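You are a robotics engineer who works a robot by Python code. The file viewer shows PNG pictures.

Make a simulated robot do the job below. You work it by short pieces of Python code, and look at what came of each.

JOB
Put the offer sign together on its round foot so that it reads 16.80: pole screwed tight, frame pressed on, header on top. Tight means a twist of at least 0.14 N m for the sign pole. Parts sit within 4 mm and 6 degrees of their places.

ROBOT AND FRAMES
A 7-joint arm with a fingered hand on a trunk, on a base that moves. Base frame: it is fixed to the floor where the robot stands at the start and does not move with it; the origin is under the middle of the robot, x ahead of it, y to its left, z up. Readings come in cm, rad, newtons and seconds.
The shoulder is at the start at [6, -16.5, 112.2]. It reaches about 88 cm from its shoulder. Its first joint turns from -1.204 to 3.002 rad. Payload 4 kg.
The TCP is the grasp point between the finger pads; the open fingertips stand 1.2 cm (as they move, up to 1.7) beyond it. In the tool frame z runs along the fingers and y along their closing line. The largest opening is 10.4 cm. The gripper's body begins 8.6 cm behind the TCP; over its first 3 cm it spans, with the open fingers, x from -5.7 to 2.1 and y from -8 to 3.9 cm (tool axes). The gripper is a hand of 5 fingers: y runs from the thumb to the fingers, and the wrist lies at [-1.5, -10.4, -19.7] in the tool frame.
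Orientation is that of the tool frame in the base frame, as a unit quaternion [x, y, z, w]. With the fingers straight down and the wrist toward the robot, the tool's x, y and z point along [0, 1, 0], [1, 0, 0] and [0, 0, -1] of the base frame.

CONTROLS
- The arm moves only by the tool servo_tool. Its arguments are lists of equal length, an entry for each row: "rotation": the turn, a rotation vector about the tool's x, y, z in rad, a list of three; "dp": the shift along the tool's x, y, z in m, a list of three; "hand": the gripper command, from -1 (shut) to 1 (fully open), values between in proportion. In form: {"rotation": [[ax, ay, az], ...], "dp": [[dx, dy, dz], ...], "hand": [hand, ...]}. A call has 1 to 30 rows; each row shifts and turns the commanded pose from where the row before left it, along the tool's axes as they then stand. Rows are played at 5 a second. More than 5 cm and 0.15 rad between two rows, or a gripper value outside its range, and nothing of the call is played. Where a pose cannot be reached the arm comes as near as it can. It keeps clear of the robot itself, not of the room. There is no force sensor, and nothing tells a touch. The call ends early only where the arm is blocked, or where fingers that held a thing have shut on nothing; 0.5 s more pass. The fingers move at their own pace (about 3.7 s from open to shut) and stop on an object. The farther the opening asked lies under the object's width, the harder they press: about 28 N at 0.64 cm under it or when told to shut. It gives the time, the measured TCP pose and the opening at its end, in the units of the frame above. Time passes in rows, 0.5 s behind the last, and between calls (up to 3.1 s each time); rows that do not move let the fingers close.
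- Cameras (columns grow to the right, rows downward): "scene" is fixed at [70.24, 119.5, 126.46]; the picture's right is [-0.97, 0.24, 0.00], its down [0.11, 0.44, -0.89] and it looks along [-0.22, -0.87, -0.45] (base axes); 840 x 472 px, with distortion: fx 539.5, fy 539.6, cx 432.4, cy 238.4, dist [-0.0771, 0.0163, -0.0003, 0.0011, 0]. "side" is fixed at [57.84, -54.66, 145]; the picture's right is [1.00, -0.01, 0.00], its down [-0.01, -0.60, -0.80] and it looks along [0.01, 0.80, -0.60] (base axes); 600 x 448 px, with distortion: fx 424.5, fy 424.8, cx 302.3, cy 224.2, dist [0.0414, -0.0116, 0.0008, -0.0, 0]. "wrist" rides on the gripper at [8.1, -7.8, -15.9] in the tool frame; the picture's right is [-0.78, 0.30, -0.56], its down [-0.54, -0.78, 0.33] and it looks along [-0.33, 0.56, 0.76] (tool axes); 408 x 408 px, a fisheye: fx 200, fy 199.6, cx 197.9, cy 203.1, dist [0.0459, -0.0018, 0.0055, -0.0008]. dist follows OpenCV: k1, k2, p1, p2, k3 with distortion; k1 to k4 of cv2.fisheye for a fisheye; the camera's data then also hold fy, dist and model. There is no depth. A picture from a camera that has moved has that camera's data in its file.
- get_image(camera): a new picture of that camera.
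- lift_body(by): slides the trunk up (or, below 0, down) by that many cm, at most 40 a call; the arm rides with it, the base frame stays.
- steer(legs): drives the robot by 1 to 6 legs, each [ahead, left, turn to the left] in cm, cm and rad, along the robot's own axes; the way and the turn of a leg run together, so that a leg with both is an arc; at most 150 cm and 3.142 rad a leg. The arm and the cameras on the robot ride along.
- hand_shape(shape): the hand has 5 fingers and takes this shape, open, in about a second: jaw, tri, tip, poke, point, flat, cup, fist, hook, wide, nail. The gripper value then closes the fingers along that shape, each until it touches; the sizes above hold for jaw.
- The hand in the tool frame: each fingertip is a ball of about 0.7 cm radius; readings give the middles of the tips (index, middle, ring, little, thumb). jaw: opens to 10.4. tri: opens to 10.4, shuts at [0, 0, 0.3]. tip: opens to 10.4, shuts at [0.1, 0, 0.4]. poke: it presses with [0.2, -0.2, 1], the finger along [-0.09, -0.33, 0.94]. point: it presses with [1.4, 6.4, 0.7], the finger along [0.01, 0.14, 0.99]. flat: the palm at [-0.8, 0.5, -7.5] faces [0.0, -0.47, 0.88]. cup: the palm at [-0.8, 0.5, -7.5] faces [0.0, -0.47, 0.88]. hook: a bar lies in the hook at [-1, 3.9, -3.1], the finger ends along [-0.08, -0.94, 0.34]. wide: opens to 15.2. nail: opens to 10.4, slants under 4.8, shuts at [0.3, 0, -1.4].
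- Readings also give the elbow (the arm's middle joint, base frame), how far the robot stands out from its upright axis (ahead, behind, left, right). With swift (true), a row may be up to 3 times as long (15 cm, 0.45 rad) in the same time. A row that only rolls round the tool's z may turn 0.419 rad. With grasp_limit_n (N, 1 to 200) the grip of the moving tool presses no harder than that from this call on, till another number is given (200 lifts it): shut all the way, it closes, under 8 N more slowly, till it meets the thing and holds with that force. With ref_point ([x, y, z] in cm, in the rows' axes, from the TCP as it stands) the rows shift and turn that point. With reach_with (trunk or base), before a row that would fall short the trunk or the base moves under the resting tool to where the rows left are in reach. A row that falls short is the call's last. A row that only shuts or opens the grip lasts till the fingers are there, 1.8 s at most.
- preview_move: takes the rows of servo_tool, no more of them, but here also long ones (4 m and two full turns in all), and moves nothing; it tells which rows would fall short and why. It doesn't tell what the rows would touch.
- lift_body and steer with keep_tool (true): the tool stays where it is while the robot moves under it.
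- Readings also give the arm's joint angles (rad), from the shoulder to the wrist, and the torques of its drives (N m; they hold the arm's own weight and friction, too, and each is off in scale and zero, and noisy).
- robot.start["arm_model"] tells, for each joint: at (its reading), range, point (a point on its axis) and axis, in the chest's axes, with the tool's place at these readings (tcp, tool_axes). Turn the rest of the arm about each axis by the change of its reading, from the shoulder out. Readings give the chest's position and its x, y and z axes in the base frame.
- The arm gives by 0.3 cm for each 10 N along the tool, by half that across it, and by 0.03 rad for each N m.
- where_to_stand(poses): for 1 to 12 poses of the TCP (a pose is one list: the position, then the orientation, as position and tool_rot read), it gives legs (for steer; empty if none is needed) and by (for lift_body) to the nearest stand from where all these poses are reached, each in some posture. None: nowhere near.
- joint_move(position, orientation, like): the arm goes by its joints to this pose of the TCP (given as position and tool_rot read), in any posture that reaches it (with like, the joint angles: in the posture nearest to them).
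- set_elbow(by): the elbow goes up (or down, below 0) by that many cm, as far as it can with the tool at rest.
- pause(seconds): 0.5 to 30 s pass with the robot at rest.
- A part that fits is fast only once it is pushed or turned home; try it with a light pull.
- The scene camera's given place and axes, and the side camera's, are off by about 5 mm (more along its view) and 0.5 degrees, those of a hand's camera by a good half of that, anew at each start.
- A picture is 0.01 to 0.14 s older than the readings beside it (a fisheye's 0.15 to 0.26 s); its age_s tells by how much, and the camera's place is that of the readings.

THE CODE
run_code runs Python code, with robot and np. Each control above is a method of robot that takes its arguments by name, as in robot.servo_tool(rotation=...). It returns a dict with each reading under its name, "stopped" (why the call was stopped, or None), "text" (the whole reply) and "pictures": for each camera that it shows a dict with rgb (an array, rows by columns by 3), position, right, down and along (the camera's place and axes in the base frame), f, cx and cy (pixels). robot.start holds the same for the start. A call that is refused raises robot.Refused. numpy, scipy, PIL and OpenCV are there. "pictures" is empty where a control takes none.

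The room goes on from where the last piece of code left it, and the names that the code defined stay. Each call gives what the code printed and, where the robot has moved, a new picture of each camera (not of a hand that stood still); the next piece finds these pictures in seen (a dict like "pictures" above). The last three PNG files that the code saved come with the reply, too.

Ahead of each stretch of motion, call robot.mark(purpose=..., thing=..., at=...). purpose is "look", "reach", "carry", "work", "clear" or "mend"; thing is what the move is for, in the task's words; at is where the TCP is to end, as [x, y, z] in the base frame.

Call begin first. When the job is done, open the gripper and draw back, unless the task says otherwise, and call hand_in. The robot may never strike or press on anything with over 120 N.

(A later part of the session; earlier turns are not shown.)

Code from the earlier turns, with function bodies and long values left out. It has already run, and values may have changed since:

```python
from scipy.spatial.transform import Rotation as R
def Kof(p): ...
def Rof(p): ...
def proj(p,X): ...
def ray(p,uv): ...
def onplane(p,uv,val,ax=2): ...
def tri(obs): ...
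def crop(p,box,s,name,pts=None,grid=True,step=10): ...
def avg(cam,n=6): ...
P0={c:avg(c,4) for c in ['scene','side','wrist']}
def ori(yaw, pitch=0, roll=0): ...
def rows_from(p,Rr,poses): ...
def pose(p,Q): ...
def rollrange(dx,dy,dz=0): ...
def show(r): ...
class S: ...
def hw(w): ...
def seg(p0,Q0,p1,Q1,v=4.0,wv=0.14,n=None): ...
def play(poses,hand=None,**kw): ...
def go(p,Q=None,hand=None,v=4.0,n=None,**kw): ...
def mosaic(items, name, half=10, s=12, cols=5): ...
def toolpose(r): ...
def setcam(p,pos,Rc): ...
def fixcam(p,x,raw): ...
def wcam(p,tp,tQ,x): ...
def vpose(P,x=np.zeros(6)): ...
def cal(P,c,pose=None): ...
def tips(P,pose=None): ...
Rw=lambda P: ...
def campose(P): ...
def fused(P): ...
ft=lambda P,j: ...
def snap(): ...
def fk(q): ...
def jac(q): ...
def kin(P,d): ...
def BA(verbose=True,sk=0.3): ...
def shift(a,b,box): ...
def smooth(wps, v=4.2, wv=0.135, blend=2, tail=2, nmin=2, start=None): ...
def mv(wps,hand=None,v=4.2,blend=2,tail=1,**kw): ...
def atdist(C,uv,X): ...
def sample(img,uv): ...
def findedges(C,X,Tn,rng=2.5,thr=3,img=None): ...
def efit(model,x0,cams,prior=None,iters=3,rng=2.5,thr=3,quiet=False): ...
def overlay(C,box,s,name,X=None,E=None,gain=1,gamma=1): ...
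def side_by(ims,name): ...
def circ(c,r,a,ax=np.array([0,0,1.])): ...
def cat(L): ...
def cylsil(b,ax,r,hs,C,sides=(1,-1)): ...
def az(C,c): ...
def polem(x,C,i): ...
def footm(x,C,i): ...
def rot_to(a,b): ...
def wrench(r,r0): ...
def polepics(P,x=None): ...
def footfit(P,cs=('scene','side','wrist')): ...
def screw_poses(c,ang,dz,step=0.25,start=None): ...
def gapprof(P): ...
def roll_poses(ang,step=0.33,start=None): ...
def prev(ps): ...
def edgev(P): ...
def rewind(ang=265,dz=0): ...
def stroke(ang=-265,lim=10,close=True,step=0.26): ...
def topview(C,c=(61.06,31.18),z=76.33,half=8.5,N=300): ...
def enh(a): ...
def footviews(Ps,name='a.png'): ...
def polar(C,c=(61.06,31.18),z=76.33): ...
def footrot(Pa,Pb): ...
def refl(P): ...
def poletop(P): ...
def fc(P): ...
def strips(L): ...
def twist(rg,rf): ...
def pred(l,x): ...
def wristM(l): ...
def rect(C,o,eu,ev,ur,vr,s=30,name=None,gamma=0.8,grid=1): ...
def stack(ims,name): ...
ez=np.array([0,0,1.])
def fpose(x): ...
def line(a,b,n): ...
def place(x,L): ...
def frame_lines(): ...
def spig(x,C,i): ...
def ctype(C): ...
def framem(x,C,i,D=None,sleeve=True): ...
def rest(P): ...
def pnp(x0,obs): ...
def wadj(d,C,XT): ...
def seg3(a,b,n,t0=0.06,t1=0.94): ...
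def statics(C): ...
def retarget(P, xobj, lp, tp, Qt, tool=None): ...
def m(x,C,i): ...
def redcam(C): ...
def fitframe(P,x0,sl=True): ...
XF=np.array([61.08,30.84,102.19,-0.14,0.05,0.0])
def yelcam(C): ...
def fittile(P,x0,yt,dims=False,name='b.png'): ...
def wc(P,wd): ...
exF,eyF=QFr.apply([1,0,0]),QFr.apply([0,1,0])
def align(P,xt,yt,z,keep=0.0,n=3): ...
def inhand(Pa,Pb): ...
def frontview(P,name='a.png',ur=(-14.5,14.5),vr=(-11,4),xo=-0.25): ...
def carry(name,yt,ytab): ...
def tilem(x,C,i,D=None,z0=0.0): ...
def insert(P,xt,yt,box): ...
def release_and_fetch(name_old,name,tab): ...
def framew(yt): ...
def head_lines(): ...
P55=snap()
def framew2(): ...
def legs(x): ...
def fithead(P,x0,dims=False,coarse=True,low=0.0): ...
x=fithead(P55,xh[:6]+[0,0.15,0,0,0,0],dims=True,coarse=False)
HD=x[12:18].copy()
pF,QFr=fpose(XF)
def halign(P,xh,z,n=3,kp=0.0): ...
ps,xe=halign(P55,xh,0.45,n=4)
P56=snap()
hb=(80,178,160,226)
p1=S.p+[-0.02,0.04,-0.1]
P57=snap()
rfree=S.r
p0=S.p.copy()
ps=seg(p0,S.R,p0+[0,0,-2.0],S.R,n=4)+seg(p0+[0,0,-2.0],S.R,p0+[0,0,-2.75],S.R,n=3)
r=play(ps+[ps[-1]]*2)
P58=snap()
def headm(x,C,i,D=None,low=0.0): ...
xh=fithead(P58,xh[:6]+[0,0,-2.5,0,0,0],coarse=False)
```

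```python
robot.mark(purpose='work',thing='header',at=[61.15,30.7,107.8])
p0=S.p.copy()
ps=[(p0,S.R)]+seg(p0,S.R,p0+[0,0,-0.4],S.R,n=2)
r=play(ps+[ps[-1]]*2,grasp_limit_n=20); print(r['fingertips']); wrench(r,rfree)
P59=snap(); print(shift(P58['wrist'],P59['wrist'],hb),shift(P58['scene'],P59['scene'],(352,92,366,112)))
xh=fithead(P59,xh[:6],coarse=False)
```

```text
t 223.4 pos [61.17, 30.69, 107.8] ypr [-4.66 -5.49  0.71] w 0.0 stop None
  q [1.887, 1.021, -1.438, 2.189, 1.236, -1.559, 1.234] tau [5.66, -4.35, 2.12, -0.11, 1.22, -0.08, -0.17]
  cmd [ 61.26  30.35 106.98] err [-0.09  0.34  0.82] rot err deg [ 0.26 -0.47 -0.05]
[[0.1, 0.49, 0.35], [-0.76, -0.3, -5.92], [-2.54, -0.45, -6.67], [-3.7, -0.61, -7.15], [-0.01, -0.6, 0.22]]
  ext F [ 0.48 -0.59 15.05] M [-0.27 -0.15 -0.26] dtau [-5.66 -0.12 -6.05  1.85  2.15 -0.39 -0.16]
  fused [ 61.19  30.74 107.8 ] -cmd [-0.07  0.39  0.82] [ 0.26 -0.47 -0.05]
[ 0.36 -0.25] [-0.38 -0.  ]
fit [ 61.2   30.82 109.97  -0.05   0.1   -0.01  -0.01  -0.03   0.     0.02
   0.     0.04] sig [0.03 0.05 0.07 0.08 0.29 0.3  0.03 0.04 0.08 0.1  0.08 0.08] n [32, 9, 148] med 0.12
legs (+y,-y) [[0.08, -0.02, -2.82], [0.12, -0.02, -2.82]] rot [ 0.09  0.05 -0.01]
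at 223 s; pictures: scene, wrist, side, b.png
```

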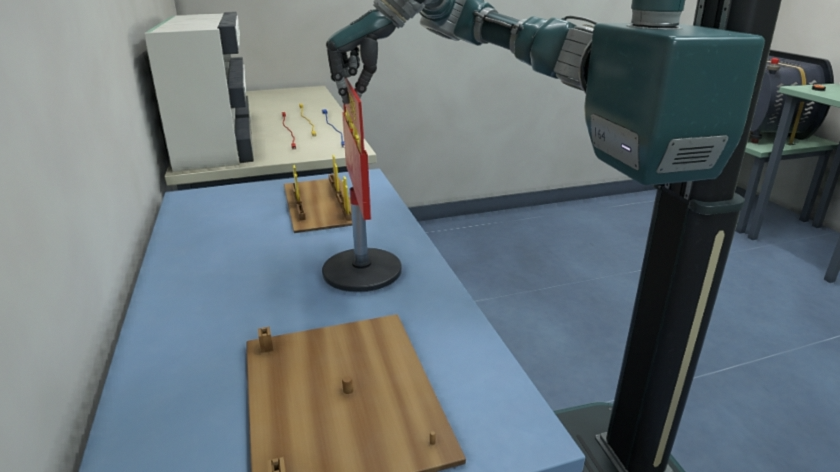

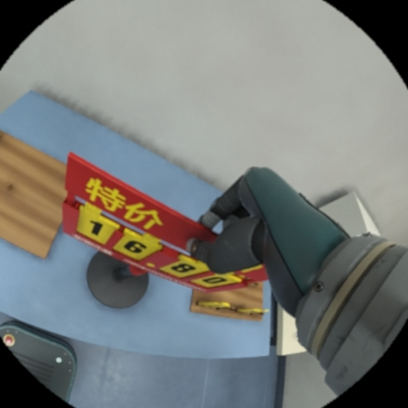

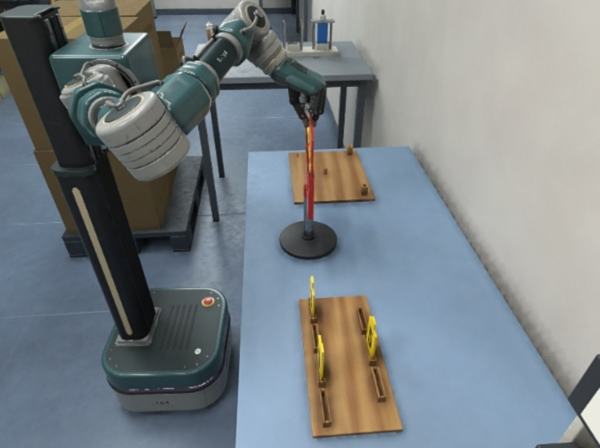

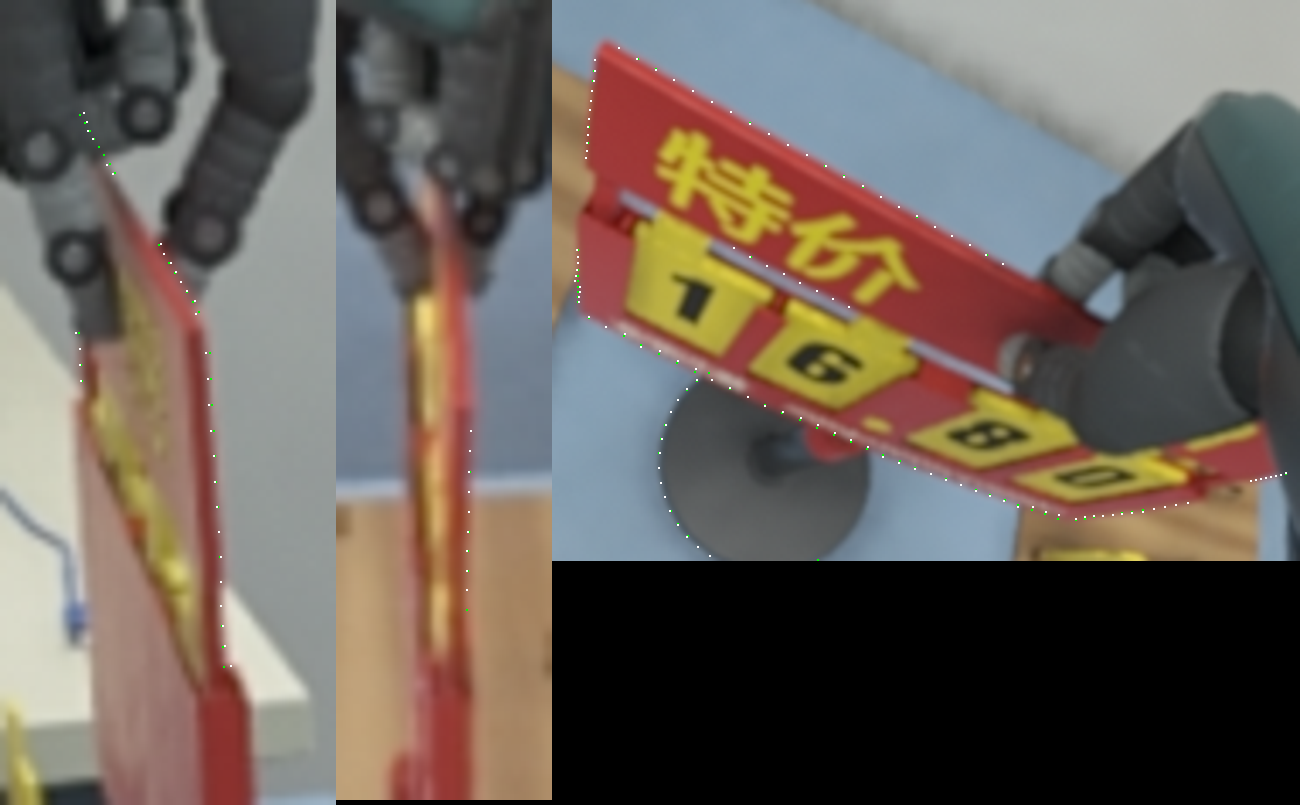

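```python
ps=seg(S.p,S.R,[S.p[0]-0.04,S.p[1],107.98],S.R,n=4)
r=play(ps+[ps[-1]]*2); print(r['fingertips']); wrench(r,rfree)
P60=snap(); print(shift(P59['wrist'],P60['wrist'],hb),shift(P59['scene'],P60['scene'],(352,92,366,112)),shift(P59['scene'],P60['scene'],(350,160,375,225)))
xh=fithead(P60,xh[:6],coarse=False)
```

```text
t 224.8 pos [61.09, 30.72, 108.19] ypr [-4.65 -5.01  0.53] w 0.0 stop None
  q [1.894, 1.018, -1.429, 2.185, 1.253, -1.571, 1.229] tau [12.16, -3.11, 9.32, -0.99, -0.62, 0.19, 0.03]
  cmd [ 61.22  30.35 107.98] err [-0.13  0.37  0.21] rot err deg [ 0.12  0.02 -0.06]
[[0.1, 0.49, 0.35], [-0.76, -0.3, -5.92], [-2.54, -0.45, -6.67], [-3.7, -0.61, -7.15], [0.02, -0.8, 0.24]]
  ext F [ 5.28  1.72 -2.33] M [-0.35  0.34 -0.14] dtau [ 0.84  1.12  1.15  0.97  0.31 -0.12  0.04]
  fused [ 61.15  30.77 108.13] -cmd [-0.08  0.42  0.15] [0.14 0.05 0.02]
[-0.53  0.48] [ 0.61 -0.9 ] [ 0.02 -0.07]
fit [ 61.1   30.87 110.06  -0.04  -0.08  -0.22  -0.03  -0.03  -0.11  -0.09
   0.01   0.03] sig [0.03 0.05 0.07 0.09 0.3  0.32 0.03 0.04 0.08 0.1  0.08 0.08] n [32, 9, 148] med 0.14
legs (+y,-y) [[0.0, -0.01, -2.78], [0.05, -0.01, -2.68]] rot [ 0.1  -0.13 -0.22]
at 225 s; pictures: scene, wrist, side, b.png
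```

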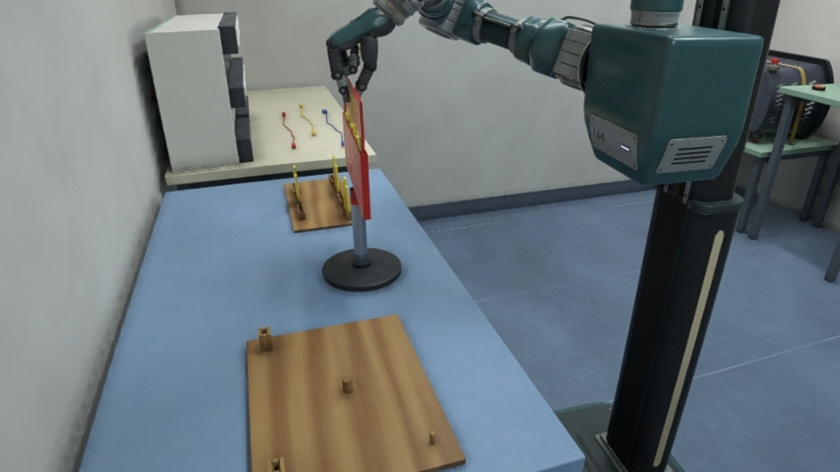

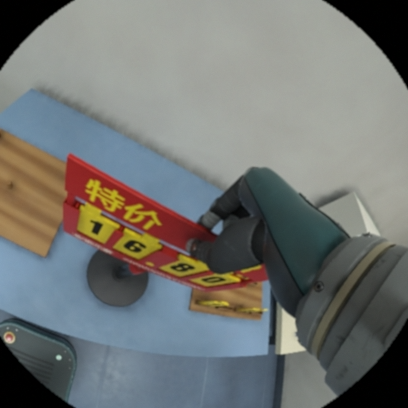

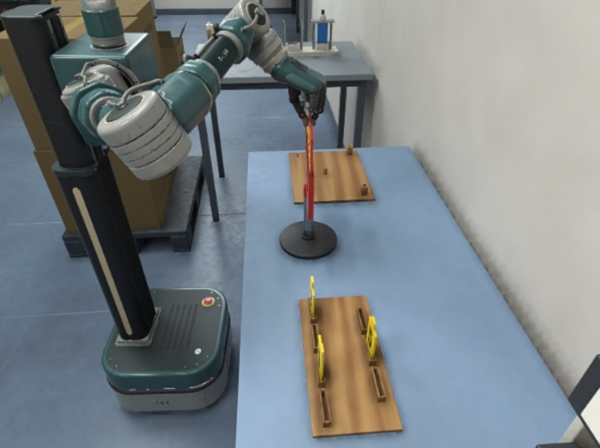

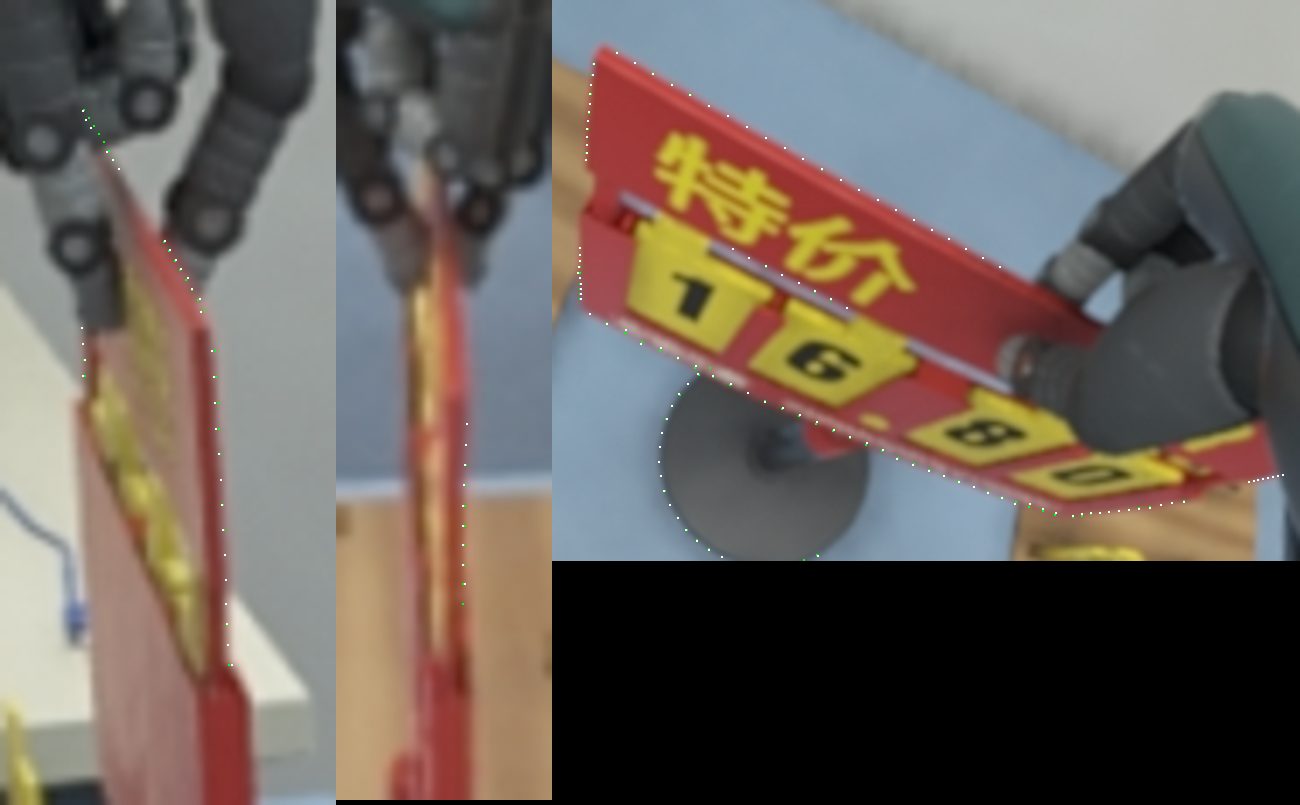

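```python
p0=S.p.copy(); up=p0+[0,0,1.4]; nz=np.array([p0[0],p0[1],107.8]); dn=np.array([p0[0],p0[1],106.35])
ps=seg(p0,S.R,up,S.R,n=3)+seg(up,S.R,nz,S.R,n=3)+seg(nz,S.R,dn,S.R,n=5)
r=play(ps+[ps[-1]]*2,grasp_limit_n=30); print(r['fingertips']); wrench(r,rfree)
P61=snap(); print(shift(P59['wrist'],P61['wrist'],hb),shift(P59['scene'],P61['scene'],(352,92,366,112)),shift(P59['scene'],P61['scene'],(350,160,375,225)))
xh=fithead(P61,xh[:6],coarse=False)
```

```text
t 227.5 pos [61.1, 30.75, 107.72] ypr [-4.67 -6.05  0.82] w 0.0 stop None
  q [1.894, 1.028, -1.452, 2.192, 1.229, -1.545, 1.237] tau [1.42, -2.66, -2.42, 0.97, 2.15, -0.61, -0.22]
  cmd [ 61.22  30.35 106.35] err [-0.12  0.4   1.37] rot err deg [ 0.32 -1.04 -0.05]
[[0.04, 0.65, 0.39], [-0.76, -0.3, -5.92], [-2.54, -0.45, -6.67], [-3.7, -0.61, -7.15], [-0.15, -0.49, 0.04]]
  ext F [ 0.48  2.08 27.16] M [-0.72  0.3  -0.49] dtau [ -9.9    1.57 -10.59   2.93   3.08  -0.92  -0.21]
  fused [ 61.14  30.73 107.66] -cmd [-0.08  0.38  1.31] [ 0.37 -0.97 -0.05]
[ 0.54 -0.69] [-1.18  0.35] [-0.04 -0.09]
fit [ 61.35  30.81 109.85  -0.07   1.08   0.02   0.03  -0.02  -0.    -0.01
   0.11   0.02] sig [0.03 0.05 0.06 0.1  0.32 0.3  0.03 0.04 0.07 0.1  0.09 0.08] n [32, 10, 148] med 0.15
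legs (+y,-y) [[0.06, -0.02, -2.93], [0.09, -0.02, -2.94]] rot [0.07 1.03 0.02]
at 228 s; pictures: scene, wrist, side, b.png
```

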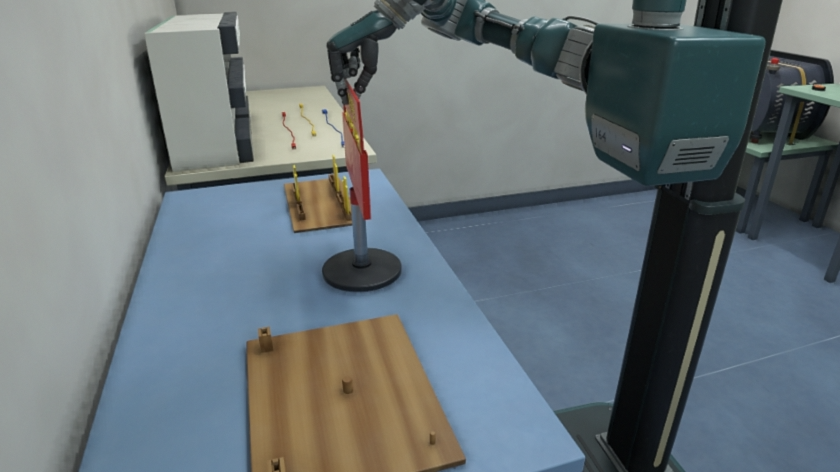

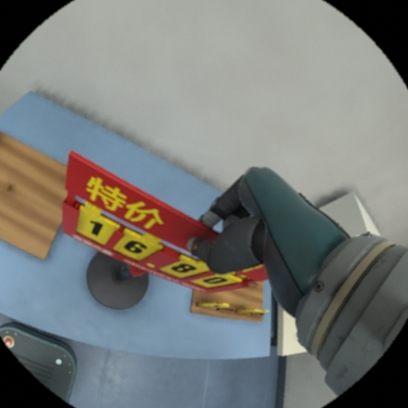

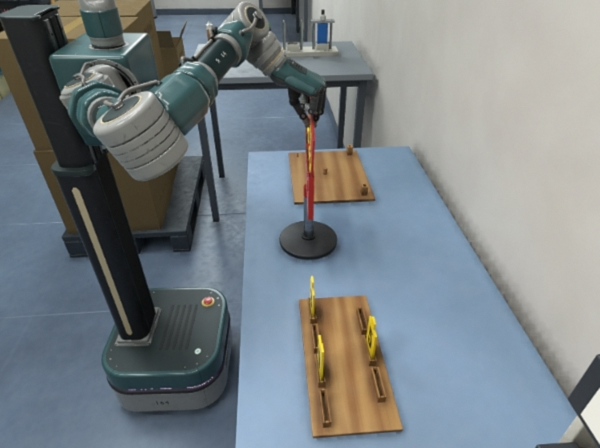

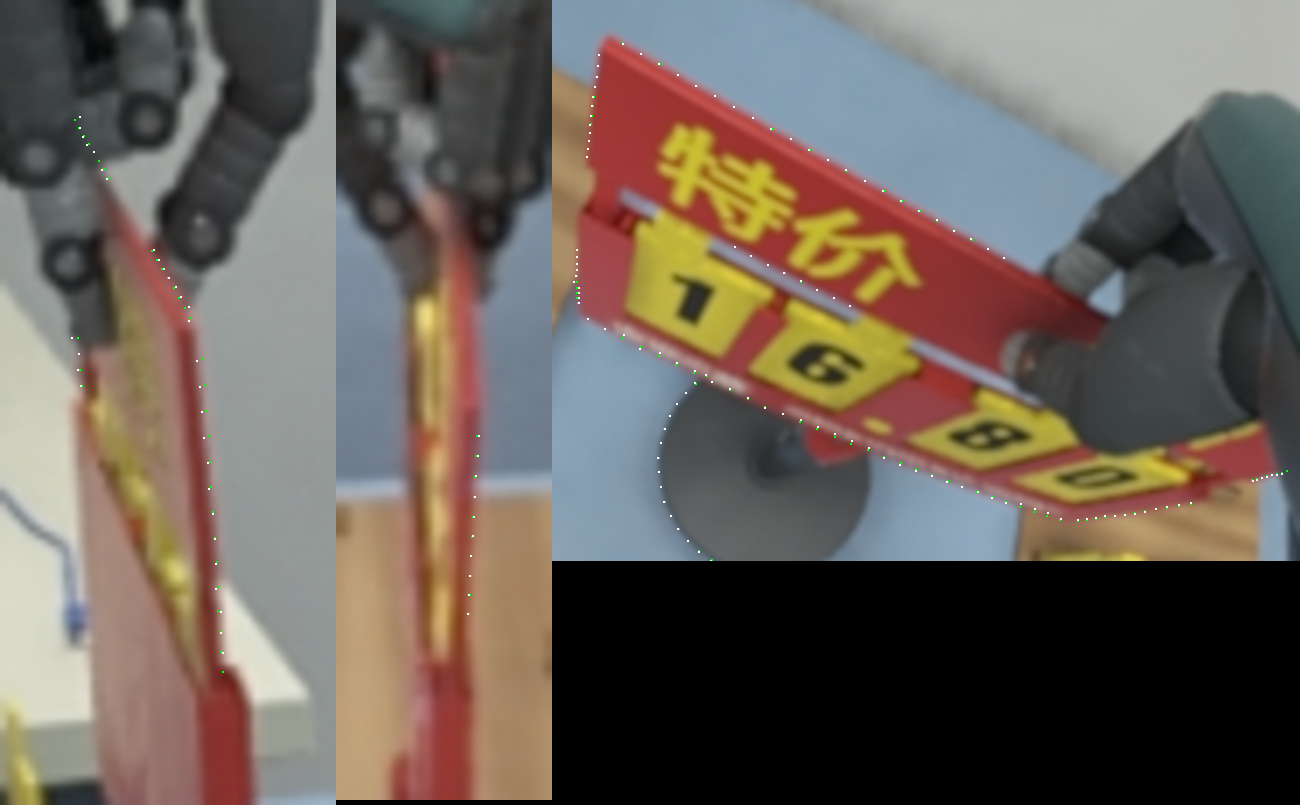

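```python
p1=np.array([S.p[0],S.p[1],107.6])
ps=seg(S.p,S.R,p1,S.R,n=4)
r=play(ps+[ps[-1]]*2); print(r['fingertips']); wrench(r,rfree)
P62=snap()
xh=fithead(P62,[61.12,30.82,109.9,-0.05,0,0],coarse=False)
```

```text
t 228.8 pos [61.14, 30.82, 107.72] ypr [-4.57 -5.25  0.62] w 0.0 stop None
  q [1.901, 1.019, -1.445, 2.189, 1.248, -1.56, 1.236] tau [9.73, -2.91, 6.11, -0.75, -0.06, 0.14, -0.07]
  cmd [ 61.22  30.35 107.6 ] err [-0.08  0.47  0.12] rot err deg [ 0.19 -0.22  0.03]
[[0.04, 0.65, 0.39], [-0.76, -0.3, -5.92], [-2.54, -0.45, -6.67], [-3.7, -0.61, -7.15], [-0.05, -0.57, 0.08]]
  ext F [2.73 1.96 5.42] M [-0.49  0.3  -0.33] dtau [-1.59  1.32 -2.06  1.21  0.87 -0.17 -0.06]
  fused [ 61.17  30.78 107.82] -cmd [-0.06  0.43  0.22] [ 0.23 -0.15  0.  ]
fit [ 61.31  30.82 110.06  -0.05   1.2   -0.02  -0.03  -0.01   0.01  -0.03
  -0.04  -0.04] sig [0.03 0.05 0.06 0.09 0.3  0.29 0.03 0.04 0.08 0.1  0.08 0.08] n [33, 9, 148] med 0.12
legs (+y,-y) [[-0.01, -0.03, -2.74], [0.03, -0.03, -2.73]] rot [ 0.09  1.15 -0.02]
at 229 s; pictures: scene, wrist, side, b.png
```

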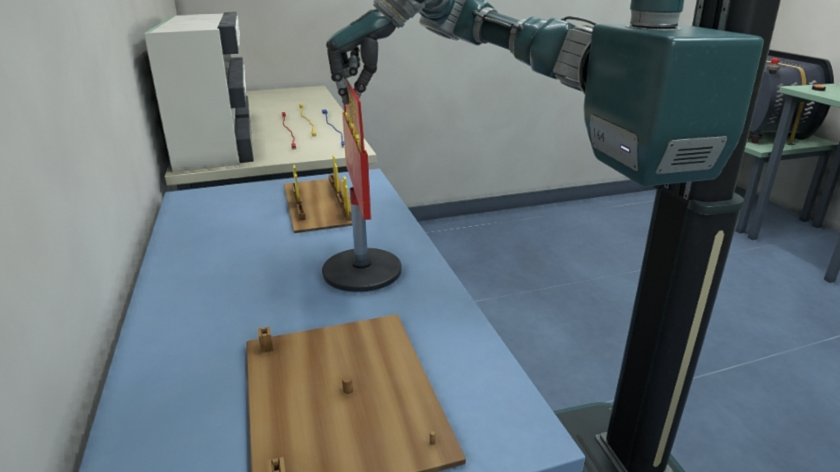

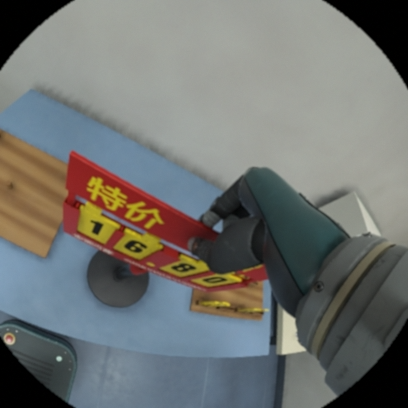

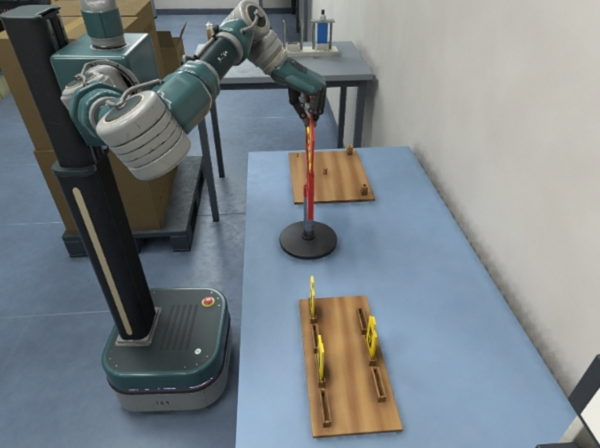

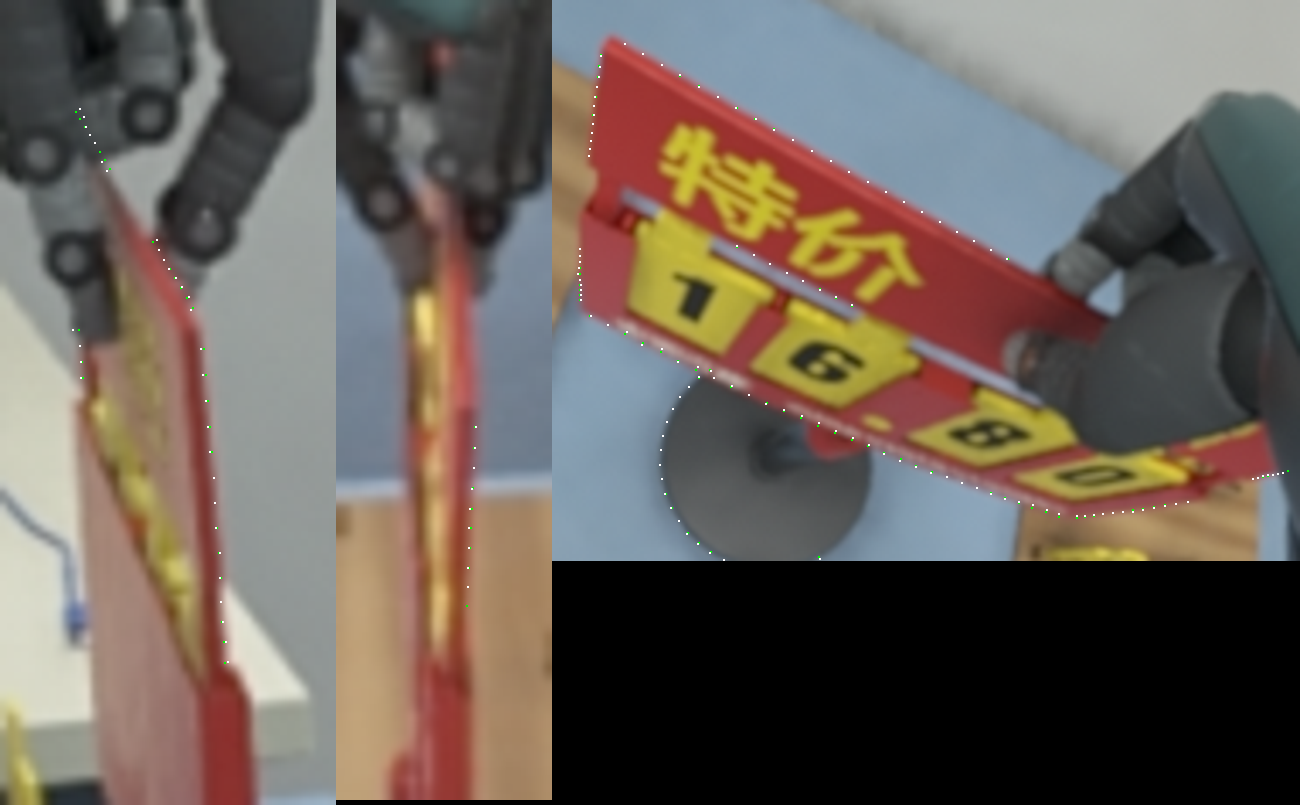

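```python
robot.mark(purpose='clear',thing='header',at=[50,30.8,116])
p1=S.p+[-0.15,0,0.1]
r=play([(p1,S.R)]*2+[(p1,S.R)]*2,[-1,-1,hw(3.2),hw(3.2)]); print(r['fingertips'])
P63=snap()
xh=fithead(P63,[61.12,30.82,109.9,-0.05,0,0],coarse=False)
```

```text
t 231.1 pos [60.87, 30.79, 107.8] ypr [-4.56 -4.93  0.44] w 3.33 stop None
  q [1.901, 1.023, -1.443, 2.194, 1.253, -1.564, 1.236] tau [11.22, -2.86, 8.26, -1.34, -0.78, 0.17, -0.06]
  cmd [ 61.07  30.35 107.7 ] err [-0.2   0.44  0.1 ] rot err deg [0.04 0.11 0.02]
[[-0.04, 2.44, 0.43], [-0.8, -0.34, -4.76], [-2.49, -0.66, -5.6], [-3.59, -0.76, -6.25], [0.01, -2.33, 0.38]]
  fused [ 60.89  30.73 107.82] -cmd [-0.19  0.37  0.12] [ 0.07  0.1  -0.  ]
fit [ 61.29  30.8  109.59  -0.07   0.31  -0.04   0.01   0.03   0.02  -0.01
  -0.08   0.07] sig [0.04 0.05 0.08 0.11 0.54 0.34 0.03 0.04 0.1  0.1  0.08 0.08] n [30, 10, 140] med 0.13
legs (+y,-y) [[0.13, -0.05, -3.21], [0.16, -0.05, -3.19]] rot [ 0.07  0.26 -0.04]
at 231 s; pictures: scene, wrist, side, b.png
```

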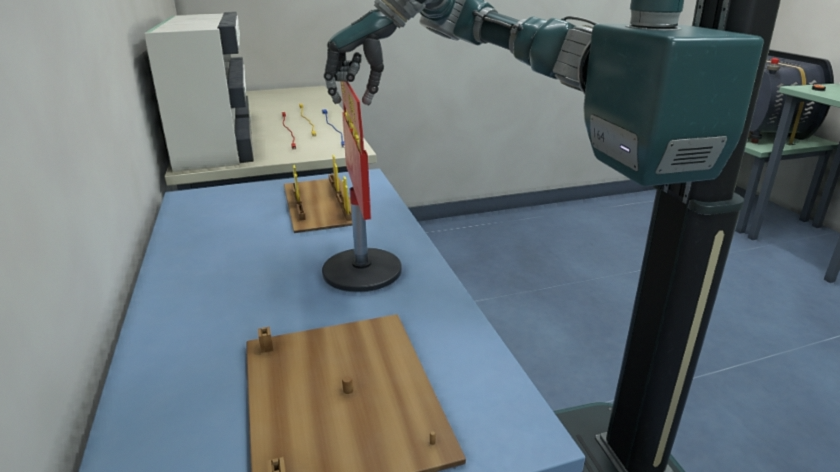

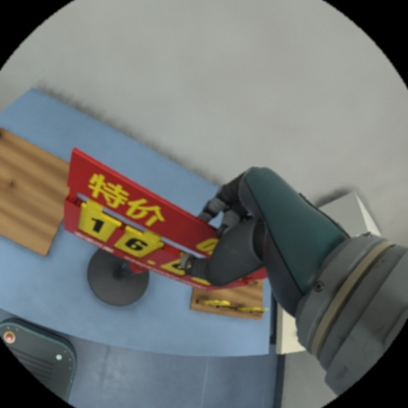

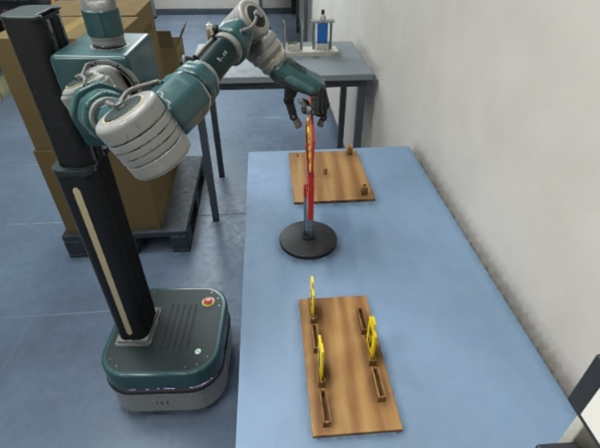

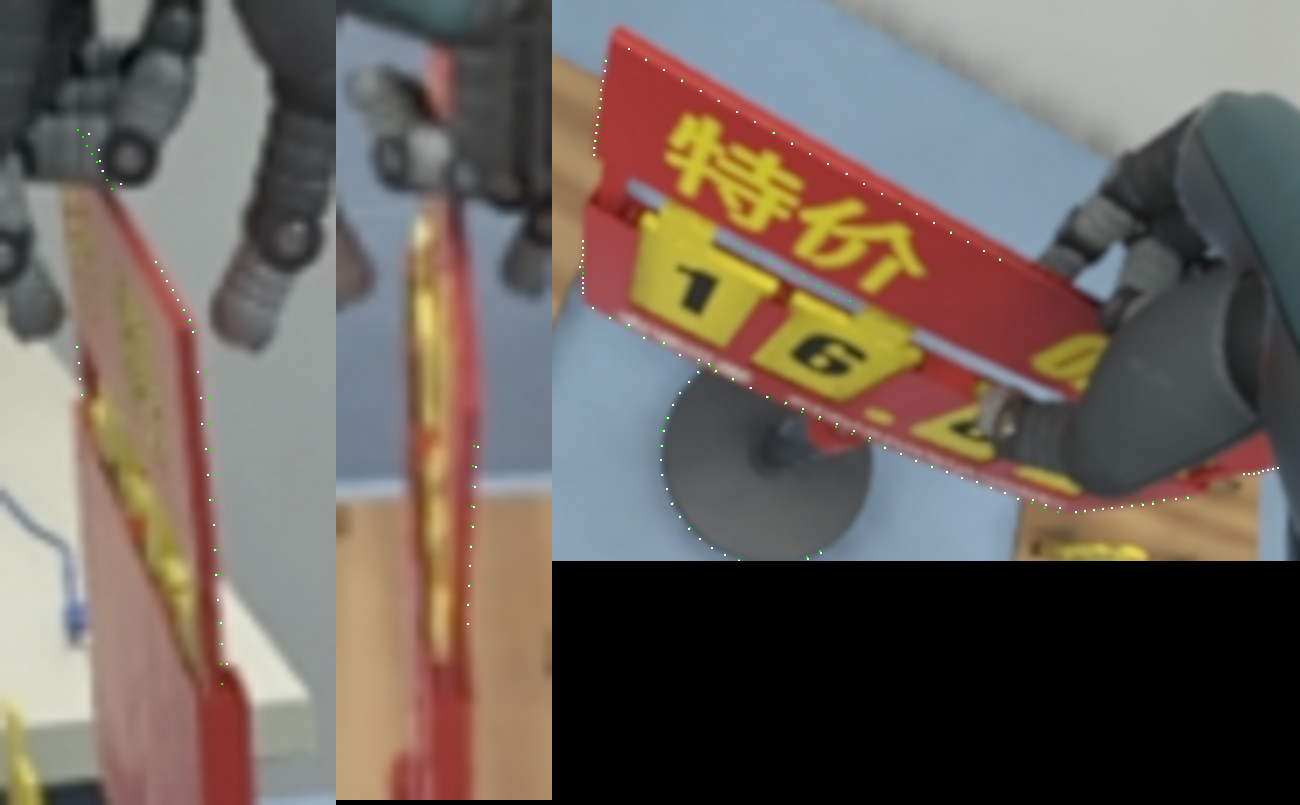

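```python
p=S.p.copy()
ps=smooth([(p+[0.2,0,6],S.R,2),([49,28,117],ori(0),3.2)],tail=3)
r=play(ps,[S.h]*4+[1.0]*(len(ps)-4)); print(r['elbow'])
P64=snap()
xh=fithead(P63,[61.37,30.82,109.95,-0.05,1.2,0],coarse=False)
cs=[cal(P64,c) for c in('scene','side','wrist')]
efit(lambda x,C,i:framem(x,C,i),XF,cs); footfit(P64,('scene','side'))
C=cal(P64,'wrist'); rect(C,pF-0.3*exF,-eyF,ez,(-16,16),(-16,10),s=32,name='a.png',grid=2)
side_by([overlay(P64['scene'],(315,70,405,295),4,None),overlay(P64['side'],(270,85,410,440),2.5,None)],'c.png')
print(shift(P0['side'],P64['side'],(296,270,322,302)),shift(P0['side'],P64['side'],(335,405,408,442)),shift(P0['scene'],P64['scene'],(375,305,415,335)))
```

```text
t 234.0 pos [48.99, 28.36, 116.97] ypr [-0.16  0.08  0.08] w 9.2 stop None
  q [2.138, 1.126, -1.216, 2.257, 1.723, -1.817, 1.15] tau [8.68, -5.66, 6.16, -2.88, -0.57, 0.12, -0.05]
  cmd [ 49.  28. 117.] err [-0.01  0.36 -0.03] rot err deg [ 0.08  0.08 -0.16]
[31.76, -0.19, 121.87]
  fused [ 49.    28.31 116.97] -cmd [-0.    0.31 -0.03] [ 0.12  0.01 -0.15]
fit [ 61.42  30.86 109.98  -0.17   1.8   -0.29   0.01   0.03  -0.04  -0.03
  -0.08   0.09] sig [0.02 0.05 0.07 0.09 0.3  0.29 0.03 0.04 0.07 0.1  0.08 0.07] n [30, 9, 147] med 0.12
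legs (+y,-y) [[0.02, -0.03, -2.87], [0.0, -0.03, -2.74]] rot [-0.03  1.75 -0.29]
fit [ 61.08  30.81 102.24  -0.13  -0.05   0.46] sig [0.03 0.04 0.04 0.07 0.23 0.31] n [56, 28, 83] med 0.16
fit [61.04 30.85  7.42] sig [0.04 0.04 0.03] n [46] med 0.07
fit [61.09 30.83  7.43] sig [0.04 0.05 0.03] n [48] med 0.08
[0.21 0.81] [-0.47  0.07] [-2.21  0.16]
at 234 s; pictures: scene, wrist, side, b.png, a.png, c.png
```

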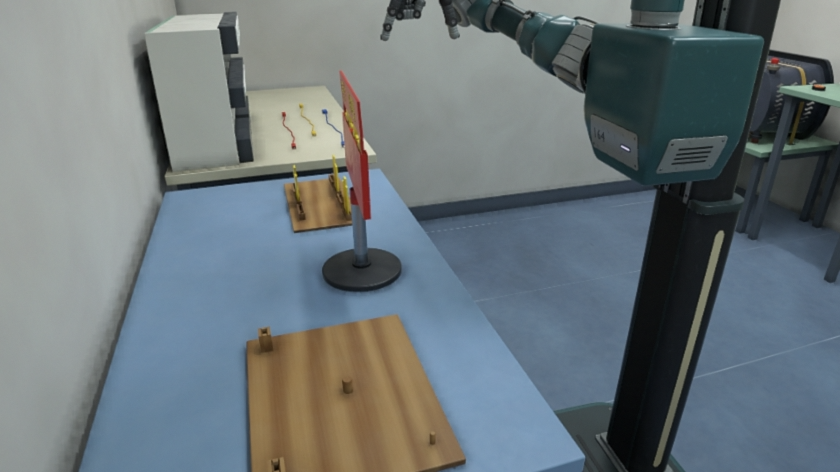

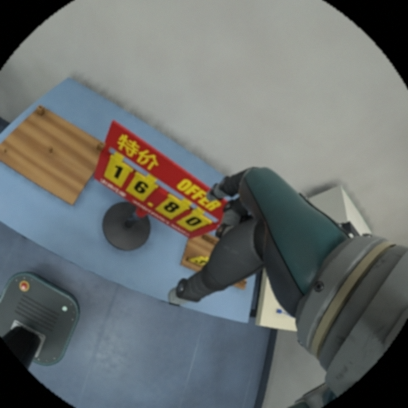

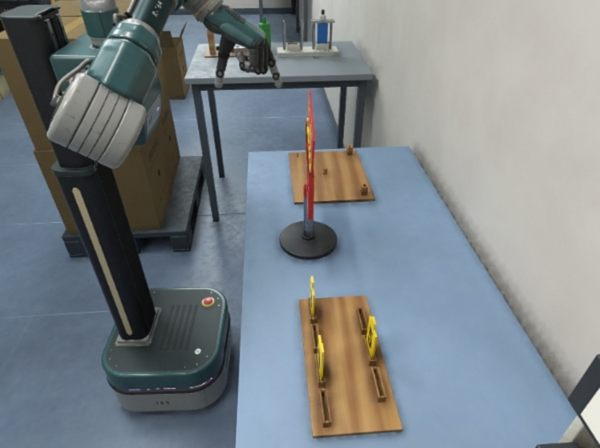

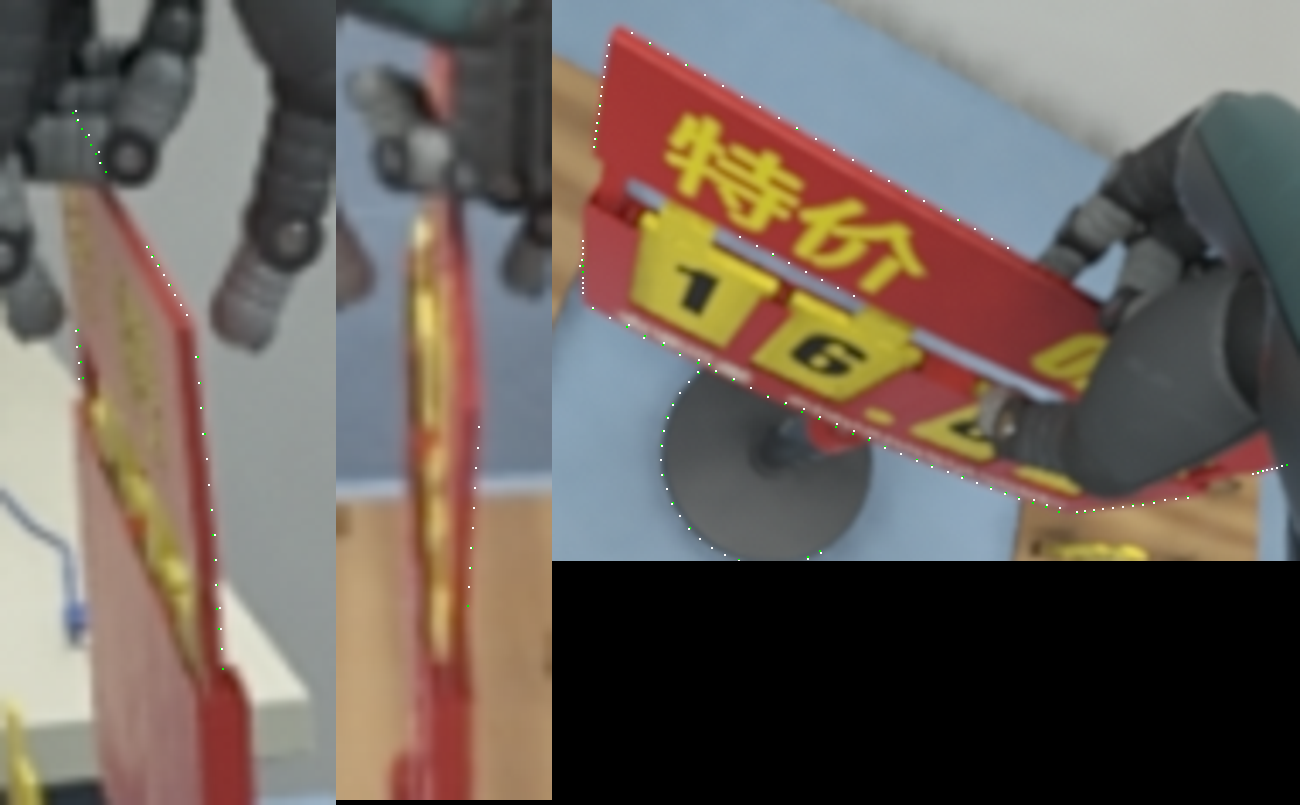

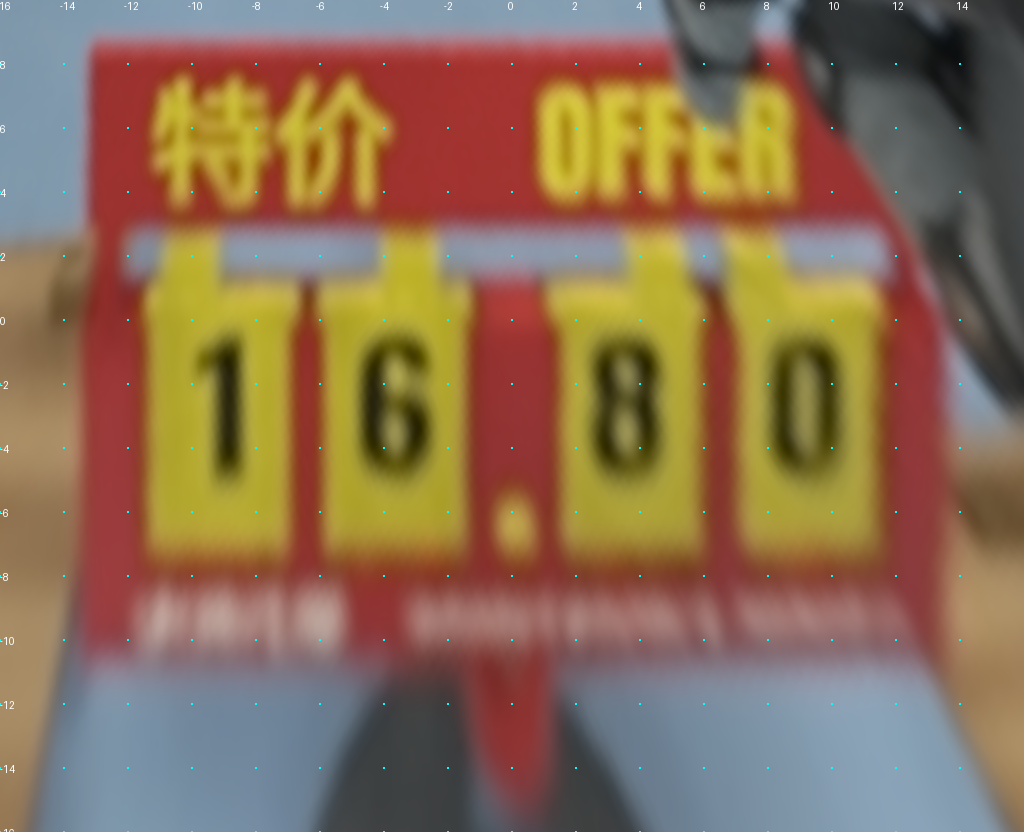

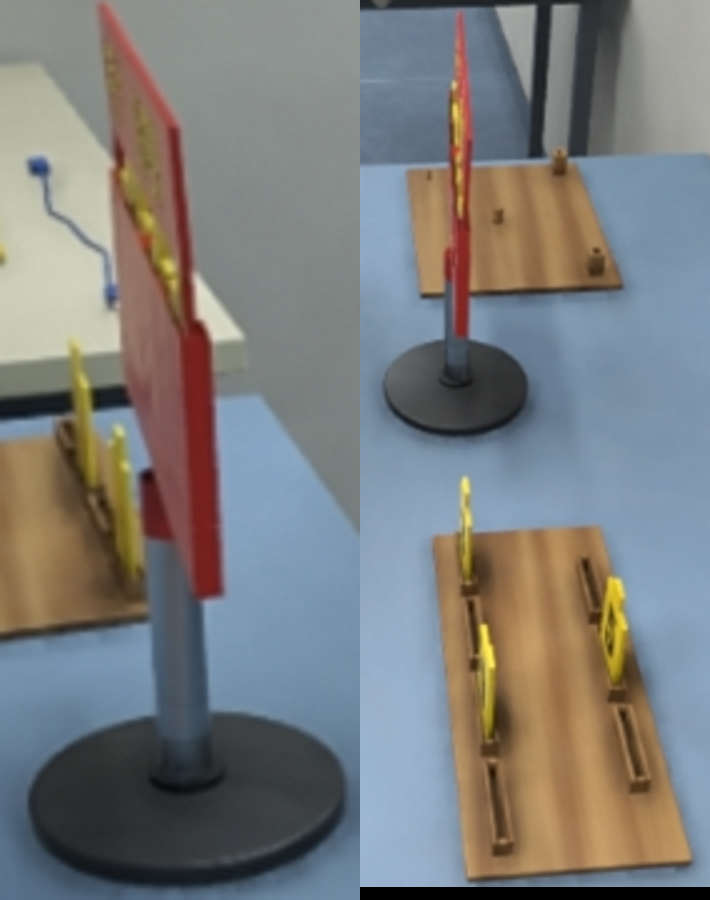

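```python
def hm(x,C,i):
    W,T_,H,ly,lw,L_=HD; t=ctype(C); vl=lambda xx,y,a,b,n:line([xx,y,a],[xx,y,b],n)
    if t=='sc': L=[vl(-T_,W,-.5,-H+.3,10),vl(T_,-W,-.5,-H+.3,10),line([-T_,-W+1,0],[-T_,W-1.5,0],16),vl(-T_,ly+lw,-H-.3,-H-1.4,4),vl(T_,-ly-lw,-H-.3,-H-1.4,4)]
    elif t=='sd': L=[vl(T_,-W,-.5,-H+.3,10),line([T_,-W+1,0],[T_,W-1.5,0],16)]
    else: L=[line([T_,-3,0],[T_,W-.4,0],22),vl(-T_,W,-.4,-H+.5,12),line([-T_,4.8,-H],[-T_,8.5,-H],8),line([-T_,-3,-H],[-T_,1.5,-H],8)]
    return place(x,L)
x=efit(hm,xh[:6],cs,rng=1.7); p,Q=fpose(x)
print('plate centre in frame',QFr.inv().apply(p+Q.apply([0,0,-2.75])-pF),'top',QFr.inv().apply(p-pF),legs(x))
side_by([overlay(P['scene'],(370,300,420,340),7,None) for P in (P0,P64)]+[overlay(P['side'],(295,265,410,445),2,None) for P in (P0,P64)],'a.png')
```

```text
fit [ 61.46  30.75 109.95  -0.05   1.78   0.05] sig [0.02 0.04 0.04 0.09 0.44 0.27] n [44, 26, 50] med 0.13
plate centre in frame [ 0.29 -0.09  5.02] top [ 0.37 -0.09  7.76] [[ 0.03 -0.08 -2.82]
 [ 0.07 -0.08 -2.84]]
at 234 s; pictures: a.png
```

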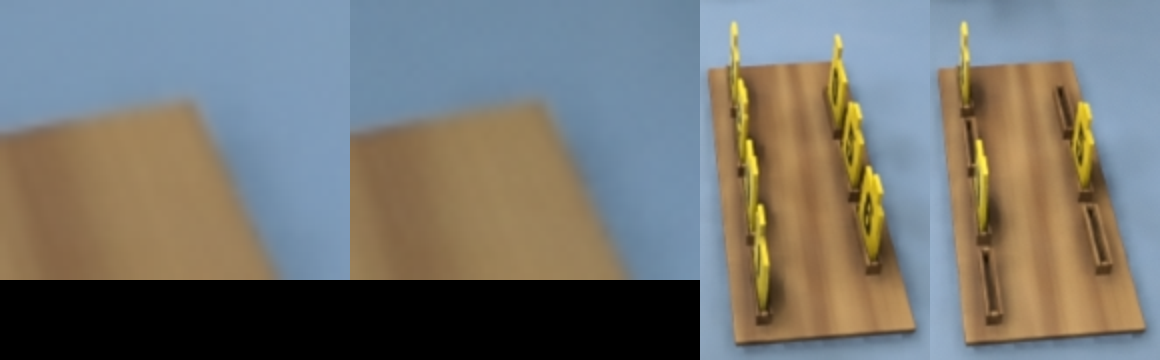

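Request:
hand_in()

```text
Handed in.
```

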